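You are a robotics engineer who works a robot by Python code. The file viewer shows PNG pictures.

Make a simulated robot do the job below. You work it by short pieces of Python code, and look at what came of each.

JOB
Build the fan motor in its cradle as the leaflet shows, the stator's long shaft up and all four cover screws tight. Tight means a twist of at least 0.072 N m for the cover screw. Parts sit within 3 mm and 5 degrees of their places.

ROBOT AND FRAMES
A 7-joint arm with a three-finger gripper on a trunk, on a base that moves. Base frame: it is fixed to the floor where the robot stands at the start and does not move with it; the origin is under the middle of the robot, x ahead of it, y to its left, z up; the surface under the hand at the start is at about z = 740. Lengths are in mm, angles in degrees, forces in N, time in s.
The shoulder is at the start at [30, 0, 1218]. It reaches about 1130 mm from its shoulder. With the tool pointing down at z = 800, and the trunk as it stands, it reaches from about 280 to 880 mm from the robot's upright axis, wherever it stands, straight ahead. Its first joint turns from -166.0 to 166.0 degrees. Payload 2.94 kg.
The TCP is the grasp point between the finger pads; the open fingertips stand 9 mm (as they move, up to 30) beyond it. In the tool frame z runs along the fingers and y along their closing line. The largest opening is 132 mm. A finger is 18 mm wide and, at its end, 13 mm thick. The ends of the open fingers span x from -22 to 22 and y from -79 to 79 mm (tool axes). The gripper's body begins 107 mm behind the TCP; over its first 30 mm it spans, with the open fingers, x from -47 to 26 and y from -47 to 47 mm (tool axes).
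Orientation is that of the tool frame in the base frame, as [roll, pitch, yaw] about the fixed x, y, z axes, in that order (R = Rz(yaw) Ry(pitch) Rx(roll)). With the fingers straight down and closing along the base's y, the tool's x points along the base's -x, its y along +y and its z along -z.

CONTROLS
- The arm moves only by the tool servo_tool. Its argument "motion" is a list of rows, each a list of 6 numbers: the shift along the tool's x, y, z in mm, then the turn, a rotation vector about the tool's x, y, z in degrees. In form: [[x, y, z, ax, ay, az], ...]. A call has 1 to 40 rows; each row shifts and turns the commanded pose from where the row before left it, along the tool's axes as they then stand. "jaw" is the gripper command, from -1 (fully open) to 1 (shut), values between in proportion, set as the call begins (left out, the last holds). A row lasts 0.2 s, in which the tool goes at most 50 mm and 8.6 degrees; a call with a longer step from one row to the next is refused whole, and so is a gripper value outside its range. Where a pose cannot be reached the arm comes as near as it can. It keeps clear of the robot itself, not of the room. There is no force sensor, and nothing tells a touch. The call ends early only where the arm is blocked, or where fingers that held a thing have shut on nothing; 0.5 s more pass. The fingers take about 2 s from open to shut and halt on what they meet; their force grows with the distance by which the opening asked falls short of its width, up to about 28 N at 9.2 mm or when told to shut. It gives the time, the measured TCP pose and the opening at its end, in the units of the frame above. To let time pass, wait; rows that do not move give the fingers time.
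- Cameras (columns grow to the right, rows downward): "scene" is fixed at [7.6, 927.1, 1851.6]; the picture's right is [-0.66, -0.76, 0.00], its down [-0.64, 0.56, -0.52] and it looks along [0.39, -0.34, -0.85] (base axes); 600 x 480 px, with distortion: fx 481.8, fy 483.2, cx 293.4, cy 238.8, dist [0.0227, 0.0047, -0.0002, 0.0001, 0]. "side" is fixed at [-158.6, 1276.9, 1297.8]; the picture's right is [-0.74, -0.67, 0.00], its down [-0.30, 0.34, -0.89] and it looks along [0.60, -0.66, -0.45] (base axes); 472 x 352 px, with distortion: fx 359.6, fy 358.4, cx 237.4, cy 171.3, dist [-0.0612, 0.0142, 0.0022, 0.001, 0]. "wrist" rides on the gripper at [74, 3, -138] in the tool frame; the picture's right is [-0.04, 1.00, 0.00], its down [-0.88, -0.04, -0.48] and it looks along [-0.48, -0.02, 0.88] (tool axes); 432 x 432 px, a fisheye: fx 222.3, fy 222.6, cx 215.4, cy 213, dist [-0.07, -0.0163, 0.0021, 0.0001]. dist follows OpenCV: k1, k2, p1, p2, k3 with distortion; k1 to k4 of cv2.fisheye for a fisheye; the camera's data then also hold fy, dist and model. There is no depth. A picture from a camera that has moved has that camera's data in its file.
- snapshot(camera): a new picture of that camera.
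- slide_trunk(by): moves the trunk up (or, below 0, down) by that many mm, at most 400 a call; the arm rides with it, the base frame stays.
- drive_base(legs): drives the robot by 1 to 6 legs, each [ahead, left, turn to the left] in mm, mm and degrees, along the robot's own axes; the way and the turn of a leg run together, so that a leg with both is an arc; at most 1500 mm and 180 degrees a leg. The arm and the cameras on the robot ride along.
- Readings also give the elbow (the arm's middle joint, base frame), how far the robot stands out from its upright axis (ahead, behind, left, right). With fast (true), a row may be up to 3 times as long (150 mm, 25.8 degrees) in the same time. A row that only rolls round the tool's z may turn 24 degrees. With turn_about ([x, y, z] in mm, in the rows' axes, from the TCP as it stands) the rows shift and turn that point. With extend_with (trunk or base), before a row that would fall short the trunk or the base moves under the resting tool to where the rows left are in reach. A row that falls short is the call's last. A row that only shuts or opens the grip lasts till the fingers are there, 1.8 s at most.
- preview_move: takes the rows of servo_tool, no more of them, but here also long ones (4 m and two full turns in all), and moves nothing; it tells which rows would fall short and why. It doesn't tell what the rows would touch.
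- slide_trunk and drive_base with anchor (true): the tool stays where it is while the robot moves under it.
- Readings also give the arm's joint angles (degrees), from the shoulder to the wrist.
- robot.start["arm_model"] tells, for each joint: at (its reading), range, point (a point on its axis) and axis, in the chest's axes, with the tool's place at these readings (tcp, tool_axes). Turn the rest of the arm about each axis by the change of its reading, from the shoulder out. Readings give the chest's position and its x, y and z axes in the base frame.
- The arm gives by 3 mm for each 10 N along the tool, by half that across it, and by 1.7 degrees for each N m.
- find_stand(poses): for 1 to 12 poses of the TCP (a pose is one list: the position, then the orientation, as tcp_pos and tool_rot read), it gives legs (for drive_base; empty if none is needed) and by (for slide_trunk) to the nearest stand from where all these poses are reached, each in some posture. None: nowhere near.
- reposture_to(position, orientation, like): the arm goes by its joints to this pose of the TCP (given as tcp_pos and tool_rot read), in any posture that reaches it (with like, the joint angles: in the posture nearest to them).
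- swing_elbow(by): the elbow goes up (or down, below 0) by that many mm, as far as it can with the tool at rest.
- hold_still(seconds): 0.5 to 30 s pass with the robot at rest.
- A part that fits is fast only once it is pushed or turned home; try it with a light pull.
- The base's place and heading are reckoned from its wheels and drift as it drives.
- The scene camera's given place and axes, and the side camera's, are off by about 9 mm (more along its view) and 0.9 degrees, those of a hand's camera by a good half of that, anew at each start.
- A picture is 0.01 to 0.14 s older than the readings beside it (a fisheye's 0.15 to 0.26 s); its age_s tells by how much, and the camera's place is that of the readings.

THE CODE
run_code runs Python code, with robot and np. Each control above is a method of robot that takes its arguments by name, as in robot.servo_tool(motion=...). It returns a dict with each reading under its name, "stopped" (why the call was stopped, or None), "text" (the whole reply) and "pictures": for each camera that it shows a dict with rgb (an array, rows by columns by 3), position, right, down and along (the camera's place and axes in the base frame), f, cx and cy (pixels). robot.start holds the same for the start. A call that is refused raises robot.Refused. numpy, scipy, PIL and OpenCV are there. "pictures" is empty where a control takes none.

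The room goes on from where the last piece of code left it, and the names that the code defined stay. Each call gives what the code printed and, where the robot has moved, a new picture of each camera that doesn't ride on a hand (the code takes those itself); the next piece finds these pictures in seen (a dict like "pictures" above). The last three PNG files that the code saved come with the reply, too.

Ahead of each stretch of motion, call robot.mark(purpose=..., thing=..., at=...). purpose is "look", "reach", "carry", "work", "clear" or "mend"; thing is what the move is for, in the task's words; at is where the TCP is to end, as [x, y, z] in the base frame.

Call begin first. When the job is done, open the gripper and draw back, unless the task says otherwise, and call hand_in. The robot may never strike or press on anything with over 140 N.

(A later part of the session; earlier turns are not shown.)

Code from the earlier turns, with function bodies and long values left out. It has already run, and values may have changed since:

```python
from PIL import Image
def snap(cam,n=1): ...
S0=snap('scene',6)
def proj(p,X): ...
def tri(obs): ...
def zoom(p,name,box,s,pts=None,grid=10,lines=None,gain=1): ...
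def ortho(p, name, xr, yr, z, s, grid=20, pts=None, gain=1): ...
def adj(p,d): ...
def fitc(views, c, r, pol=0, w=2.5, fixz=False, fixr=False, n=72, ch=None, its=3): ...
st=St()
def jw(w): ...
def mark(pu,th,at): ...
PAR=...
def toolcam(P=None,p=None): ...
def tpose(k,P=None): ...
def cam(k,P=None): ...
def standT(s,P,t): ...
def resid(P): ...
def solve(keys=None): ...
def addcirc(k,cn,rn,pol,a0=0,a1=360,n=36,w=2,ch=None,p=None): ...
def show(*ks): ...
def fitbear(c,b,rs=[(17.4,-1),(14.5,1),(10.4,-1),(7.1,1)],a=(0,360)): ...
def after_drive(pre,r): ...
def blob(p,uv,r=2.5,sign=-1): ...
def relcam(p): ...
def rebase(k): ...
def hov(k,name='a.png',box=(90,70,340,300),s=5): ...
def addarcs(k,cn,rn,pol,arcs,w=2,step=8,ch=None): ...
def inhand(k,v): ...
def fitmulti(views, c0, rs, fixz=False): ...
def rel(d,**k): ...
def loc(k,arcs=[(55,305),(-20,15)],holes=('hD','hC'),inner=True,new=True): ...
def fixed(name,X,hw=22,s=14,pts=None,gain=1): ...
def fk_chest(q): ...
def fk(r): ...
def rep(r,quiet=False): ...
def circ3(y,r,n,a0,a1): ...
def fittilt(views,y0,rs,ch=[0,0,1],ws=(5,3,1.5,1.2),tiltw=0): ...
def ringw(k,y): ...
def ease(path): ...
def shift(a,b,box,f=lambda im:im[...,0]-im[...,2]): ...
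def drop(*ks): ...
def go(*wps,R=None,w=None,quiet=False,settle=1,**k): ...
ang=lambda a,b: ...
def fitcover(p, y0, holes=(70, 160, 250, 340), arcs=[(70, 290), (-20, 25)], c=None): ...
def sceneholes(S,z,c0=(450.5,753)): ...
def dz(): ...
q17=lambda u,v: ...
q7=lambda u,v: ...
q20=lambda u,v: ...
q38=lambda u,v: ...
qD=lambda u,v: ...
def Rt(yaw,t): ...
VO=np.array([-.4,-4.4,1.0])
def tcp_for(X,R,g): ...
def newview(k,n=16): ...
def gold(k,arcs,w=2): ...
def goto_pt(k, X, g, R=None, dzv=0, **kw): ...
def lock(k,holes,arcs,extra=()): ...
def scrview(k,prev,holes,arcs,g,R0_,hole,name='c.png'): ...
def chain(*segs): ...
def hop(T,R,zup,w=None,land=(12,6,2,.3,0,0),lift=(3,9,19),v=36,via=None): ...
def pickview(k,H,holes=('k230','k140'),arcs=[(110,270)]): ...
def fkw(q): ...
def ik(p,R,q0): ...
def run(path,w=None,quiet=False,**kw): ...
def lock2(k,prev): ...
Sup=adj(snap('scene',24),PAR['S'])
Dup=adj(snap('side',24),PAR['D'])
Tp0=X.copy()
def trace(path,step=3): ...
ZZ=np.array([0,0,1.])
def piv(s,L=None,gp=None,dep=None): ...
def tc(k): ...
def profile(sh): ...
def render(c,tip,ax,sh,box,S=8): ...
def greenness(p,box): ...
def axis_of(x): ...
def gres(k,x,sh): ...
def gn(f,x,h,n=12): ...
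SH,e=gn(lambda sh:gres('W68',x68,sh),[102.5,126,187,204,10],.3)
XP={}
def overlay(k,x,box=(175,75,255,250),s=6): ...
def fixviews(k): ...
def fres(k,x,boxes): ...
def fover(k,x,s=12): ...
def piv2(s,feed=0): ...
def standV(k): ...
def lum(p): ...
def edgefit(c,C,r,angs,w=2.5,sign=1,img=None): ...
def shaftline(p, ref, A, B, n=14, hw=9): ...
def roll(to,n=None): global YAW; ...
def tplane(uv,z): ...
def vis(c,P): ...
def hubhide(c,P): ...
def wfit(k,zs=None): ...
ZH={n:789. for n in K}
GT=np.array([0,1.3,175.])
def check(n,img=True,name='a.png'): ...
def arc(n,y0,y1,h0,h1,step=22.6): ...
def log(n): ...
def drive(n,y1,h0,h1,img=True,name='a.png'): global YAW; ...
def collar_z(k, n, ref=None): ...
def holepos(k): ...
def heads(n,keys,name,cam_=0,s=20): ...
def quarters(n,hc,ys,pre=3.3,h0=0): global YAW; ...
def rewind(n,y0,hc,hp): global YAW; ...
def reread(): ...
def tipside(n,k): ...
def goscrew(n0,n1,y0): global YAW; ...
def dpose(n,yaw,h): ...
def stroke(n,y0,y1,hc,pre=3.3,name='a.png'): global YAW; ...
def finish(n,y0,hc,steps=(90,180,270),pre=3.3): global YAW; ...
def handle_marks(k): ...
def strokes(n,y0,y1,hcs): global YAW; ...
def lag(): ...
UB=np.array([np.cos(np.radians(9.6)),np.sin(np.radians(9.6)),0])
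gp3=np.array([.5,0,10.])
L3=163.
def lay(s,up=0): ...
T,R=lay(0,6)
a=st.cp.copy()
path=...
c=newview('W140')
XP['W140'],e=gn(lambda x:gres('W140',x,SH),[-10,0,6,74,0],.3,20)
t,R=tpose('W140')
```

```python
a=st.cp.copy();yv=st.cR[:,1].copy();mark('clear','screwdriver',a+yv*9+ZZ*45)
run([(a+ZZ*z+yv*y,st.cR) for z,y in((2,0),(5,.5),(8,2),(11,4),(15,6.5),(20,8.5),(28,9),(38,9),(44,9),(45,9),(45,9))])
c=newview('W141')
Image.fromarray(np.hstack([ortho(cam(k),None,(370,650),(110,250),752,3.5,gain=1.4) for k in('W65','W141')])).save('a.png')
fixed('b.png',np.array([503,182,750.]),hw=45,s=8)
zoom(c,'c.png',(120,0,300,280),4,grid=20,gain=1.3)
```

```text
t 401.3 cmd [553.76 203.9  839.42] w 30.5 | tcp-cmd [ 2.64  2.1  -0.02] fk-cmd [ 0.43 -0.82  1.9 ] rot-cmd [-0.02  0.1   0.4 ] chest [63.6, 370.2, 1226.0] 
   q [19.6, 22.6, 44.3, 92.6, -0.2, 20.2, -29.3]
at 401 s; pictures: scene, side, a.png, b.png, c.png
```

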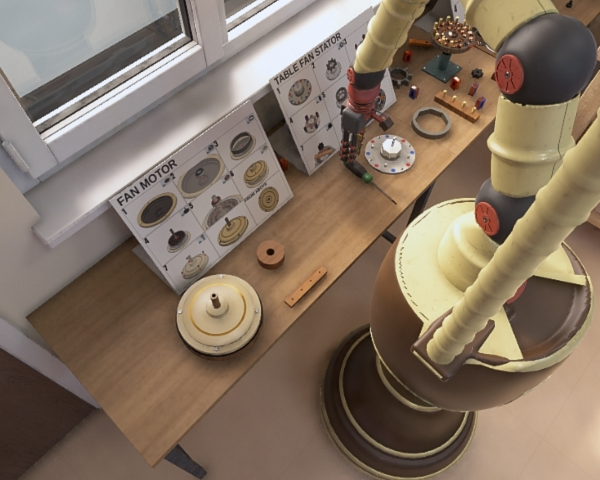

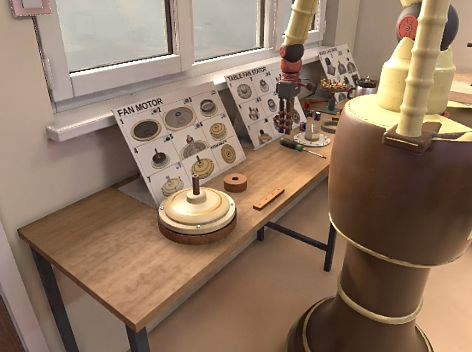

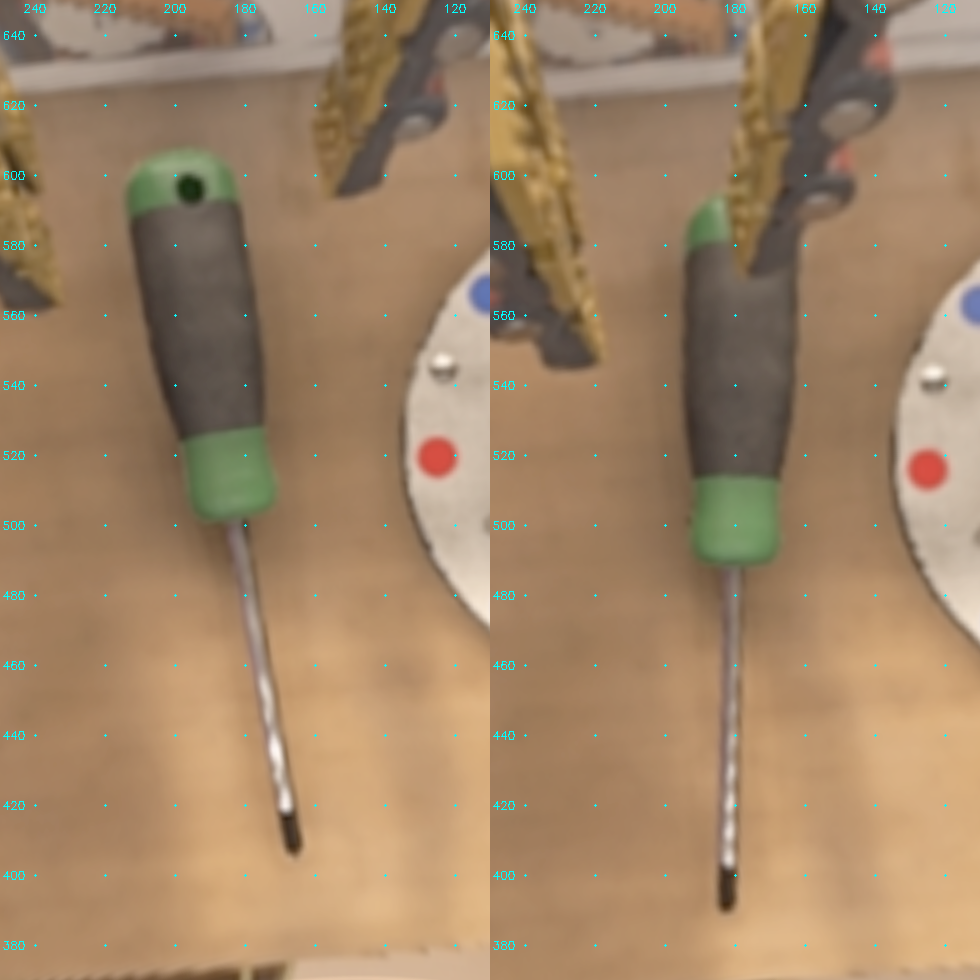

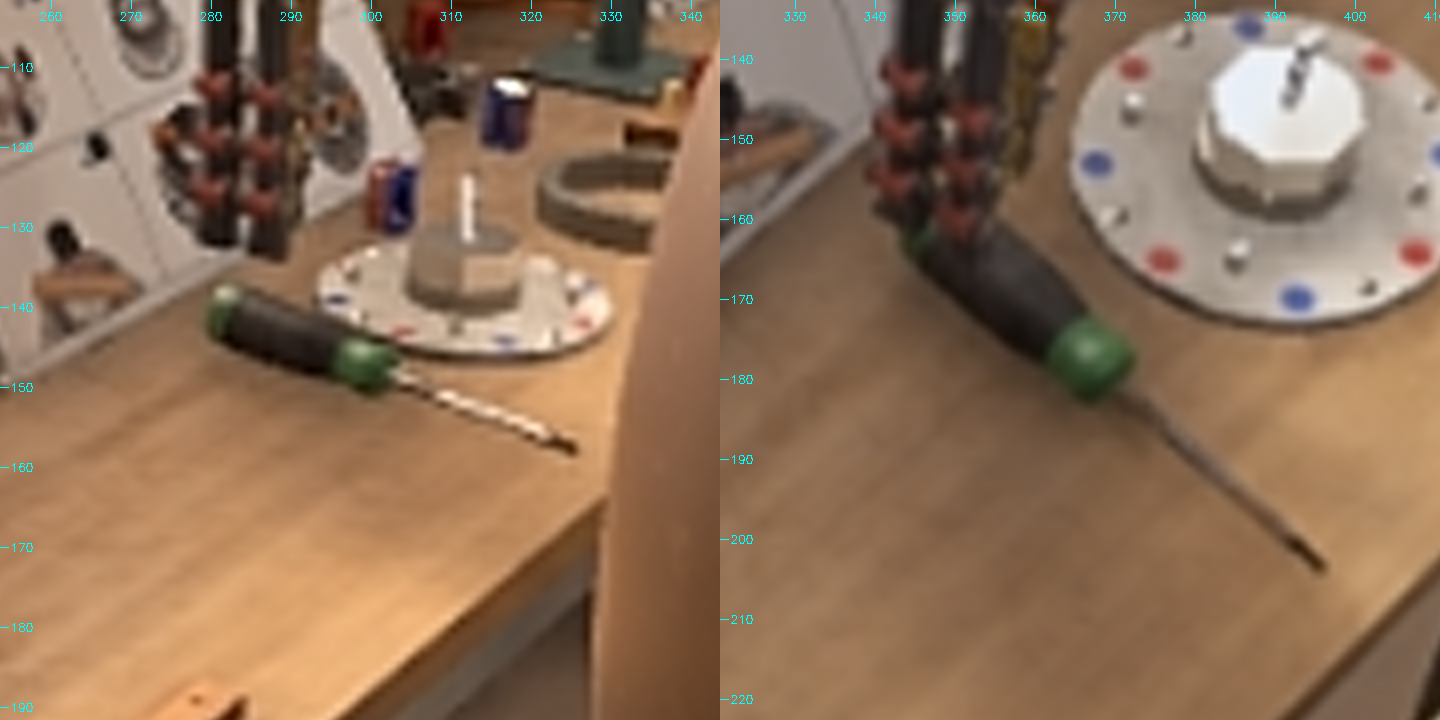

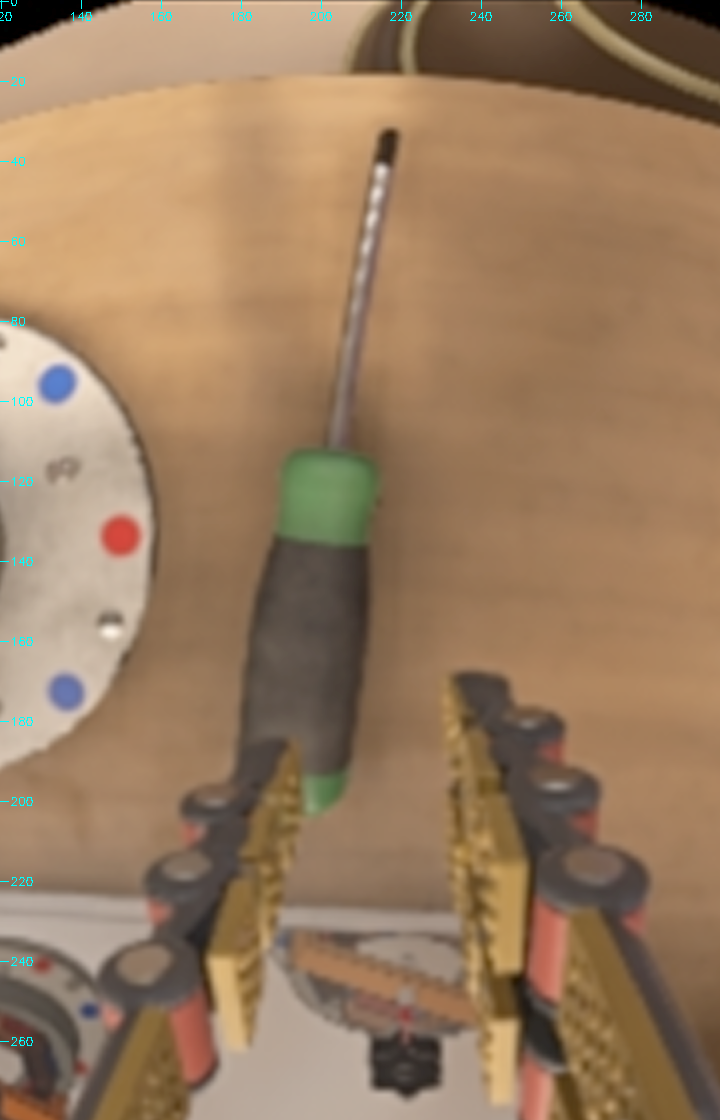

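```python
mark('clear','screwdriver',st.cp+ZZ*40)
go(st.cp+ZZ*40,w=132,v=10,settle=3)
c=newview('W142')
Image.fromarray(np.hstack([ortho(cam(k),None,(480,630),(140,230),752,7,gain=1.6) for k in('W65','W142')])).save('a.png')
fixed('b.png',np.array([560,180,750.]),hw=20,s=18,gain=1.4)
```

```text
t 403.4 cmd [553.76 203.9  879.42] w 132.0 | tcp-cmd [ 1.44  1.3  -0.82] fk-cmd [-0.85 -0.38  0.37] rot-cmd [-0.02  0.1   0.4 ] chest [63.4, 370.2, 1226.0] 
   q [19.6, 18.4, 42.8, 95.1, -0.1, 23.5, -29.4]
at 403 s; pictures: scene, side, a.png, b.png
```

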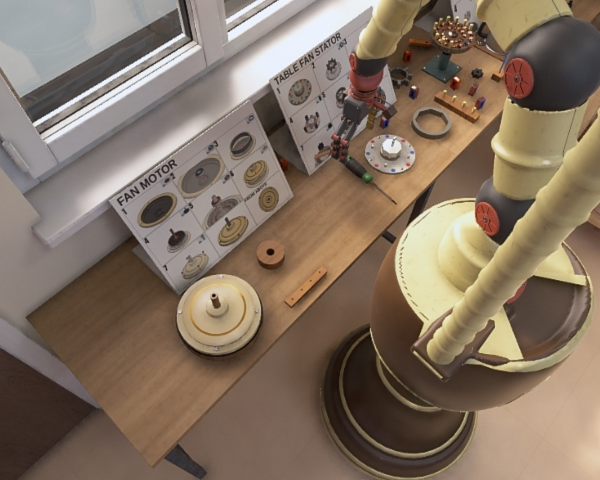

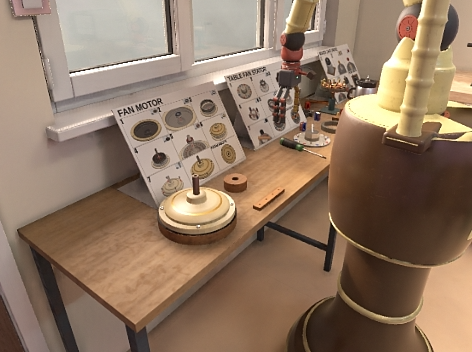

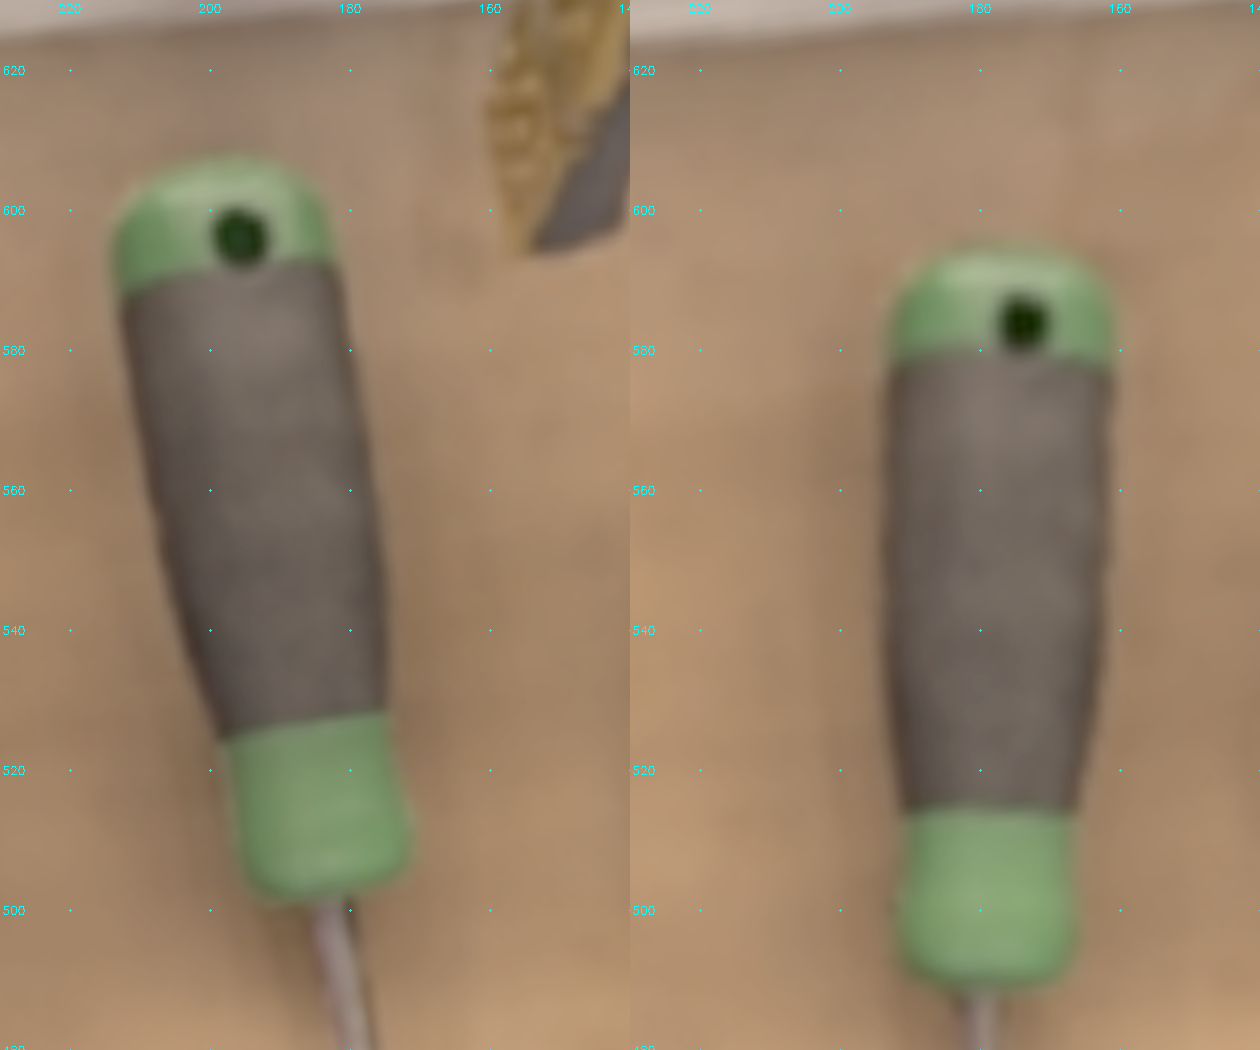

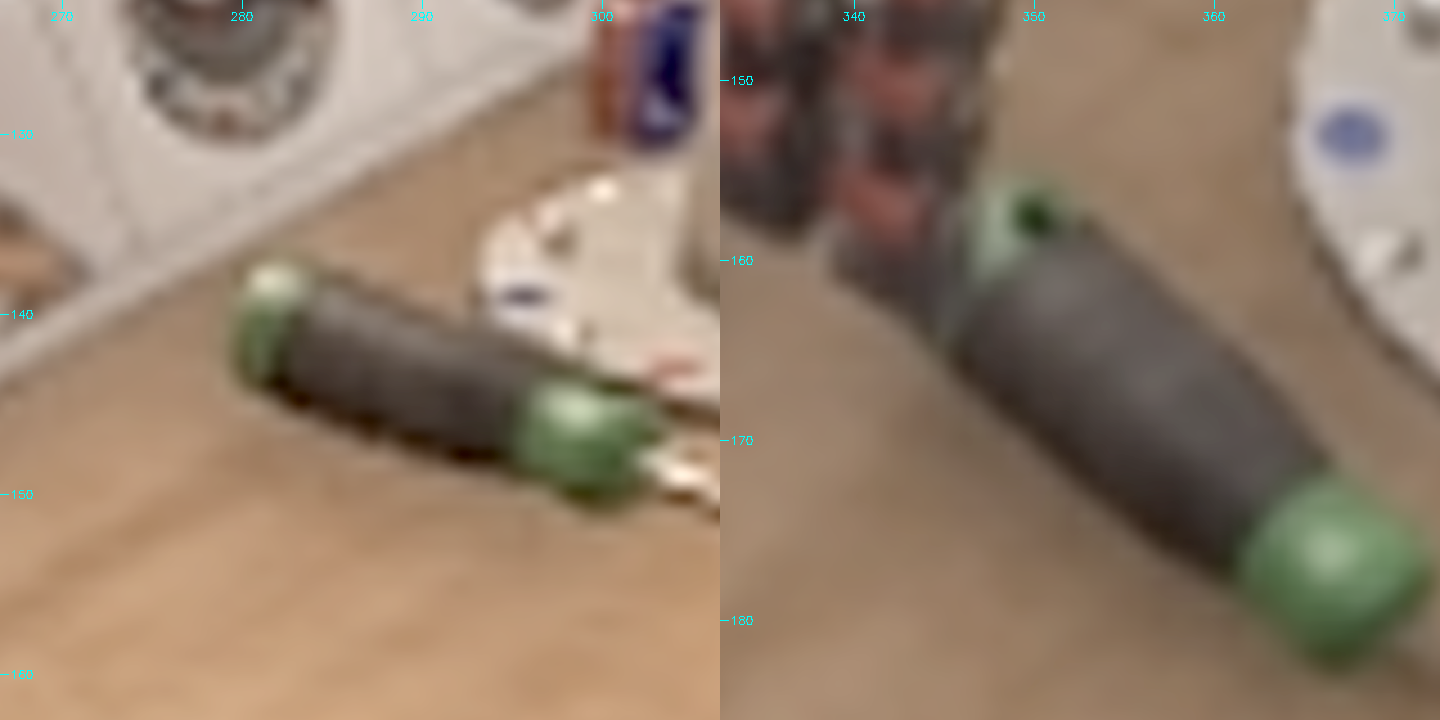

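```python
Sf=adj(snap('scene',12),PAR['S']);Df=adj(snap('side',12),PAR['D'])
Image.fromarray(np.vstack([zoom(p,None,(140,0,600,370),2,grid=0) for p in(S0,Sf)])).save('a.png')
for nm,ps in(('before',(Sup,Dup)),('after',(Sf,Df))):
    print(nm,'gold ring',fitc([(ps[0],0,360)],PAR['X_g2'],PAR['R_g2'][0],1,ch=[0,0,1],fixz=True)[0],'shaft top',tri([(p,blob(p,proj(p,np.r_[450.7,753.1,873.8]),2.5)) for p in ps])[0])
ims=[]
for p in (Dup,Df):
    u=proj(p,np.array([450.7,753,800.])).astype(int);ims.append(zoom(p,None,(u[0]-44,u[1]-36,u[0]+44,u[1]+46),9))
Image.fromarray(np.hstack(ims)).save('b.png')
```

```text
before gold ring [452.87 752.28 798.    66.93] shaft top [450.98 753.92 875.91]
after gold ring [452.39 751.85 798.    66.81] shaft top [450.66 752.28 873.26]
at 403 s; pictures: a.png, b.png
```

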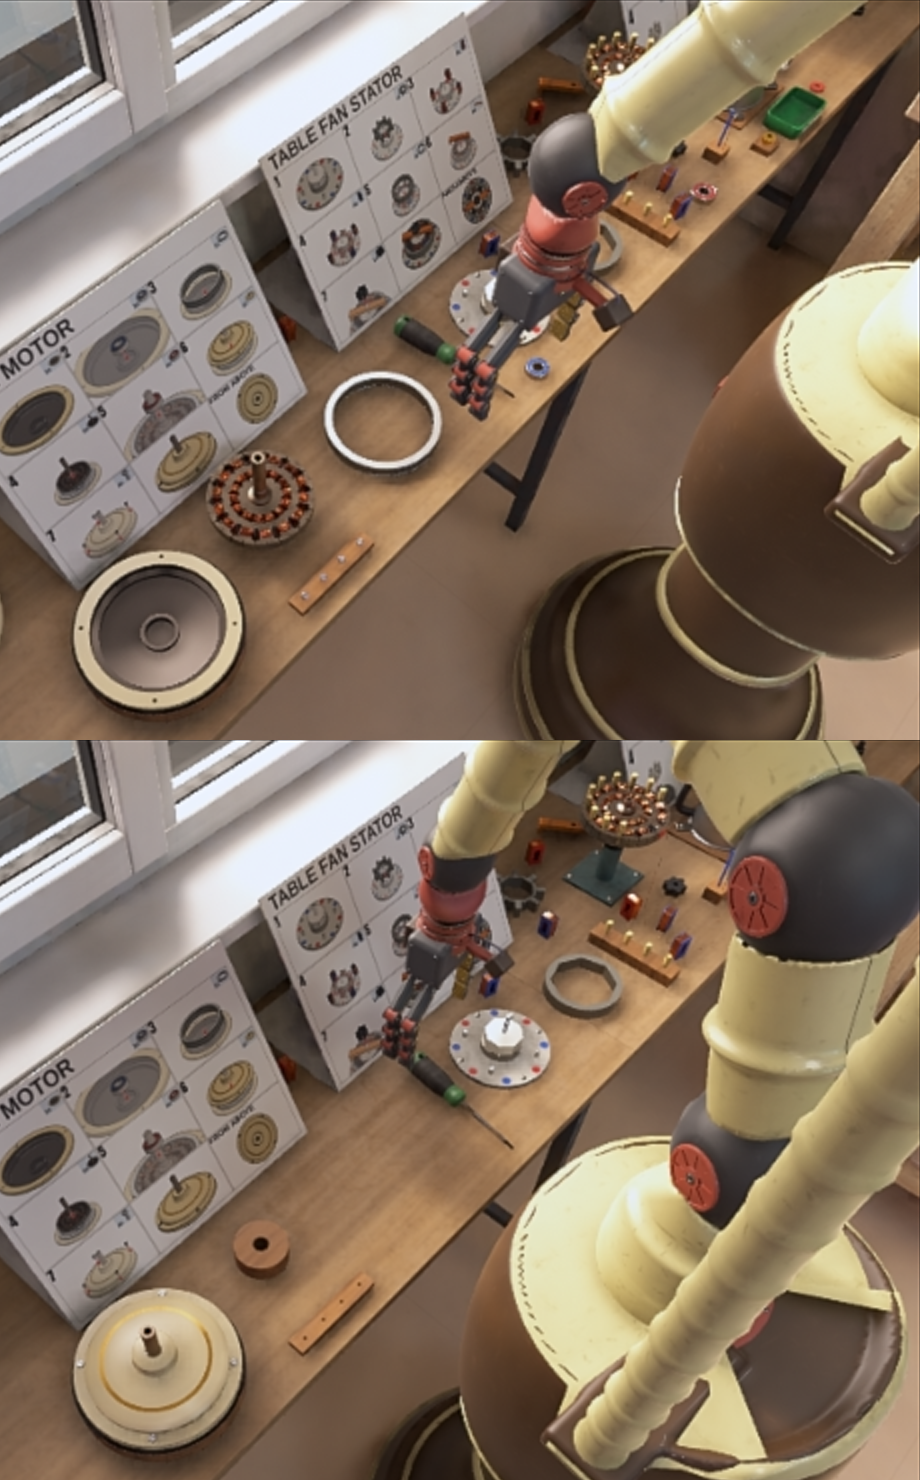

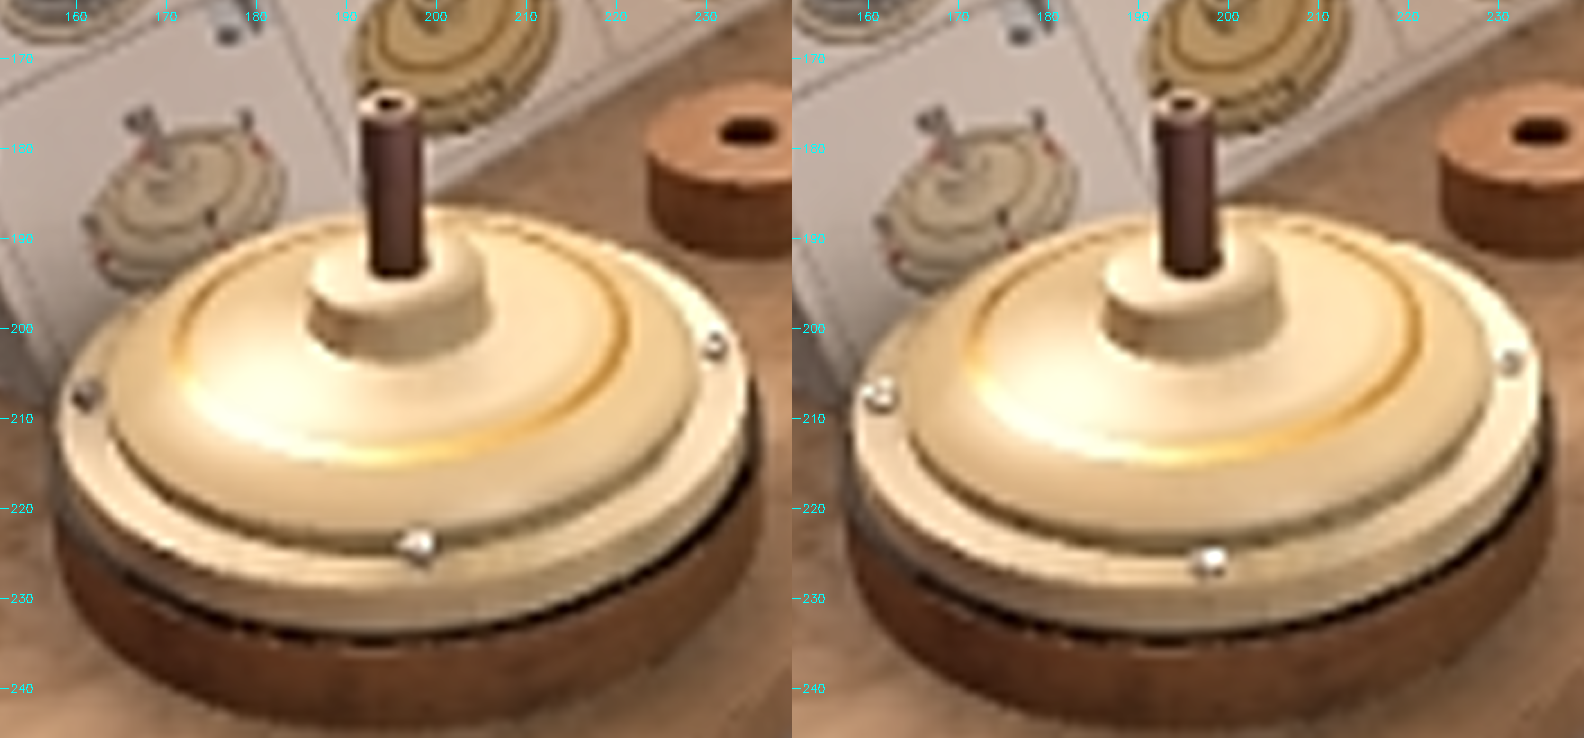

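Request:
hand_in()

```text
Handed in.
```

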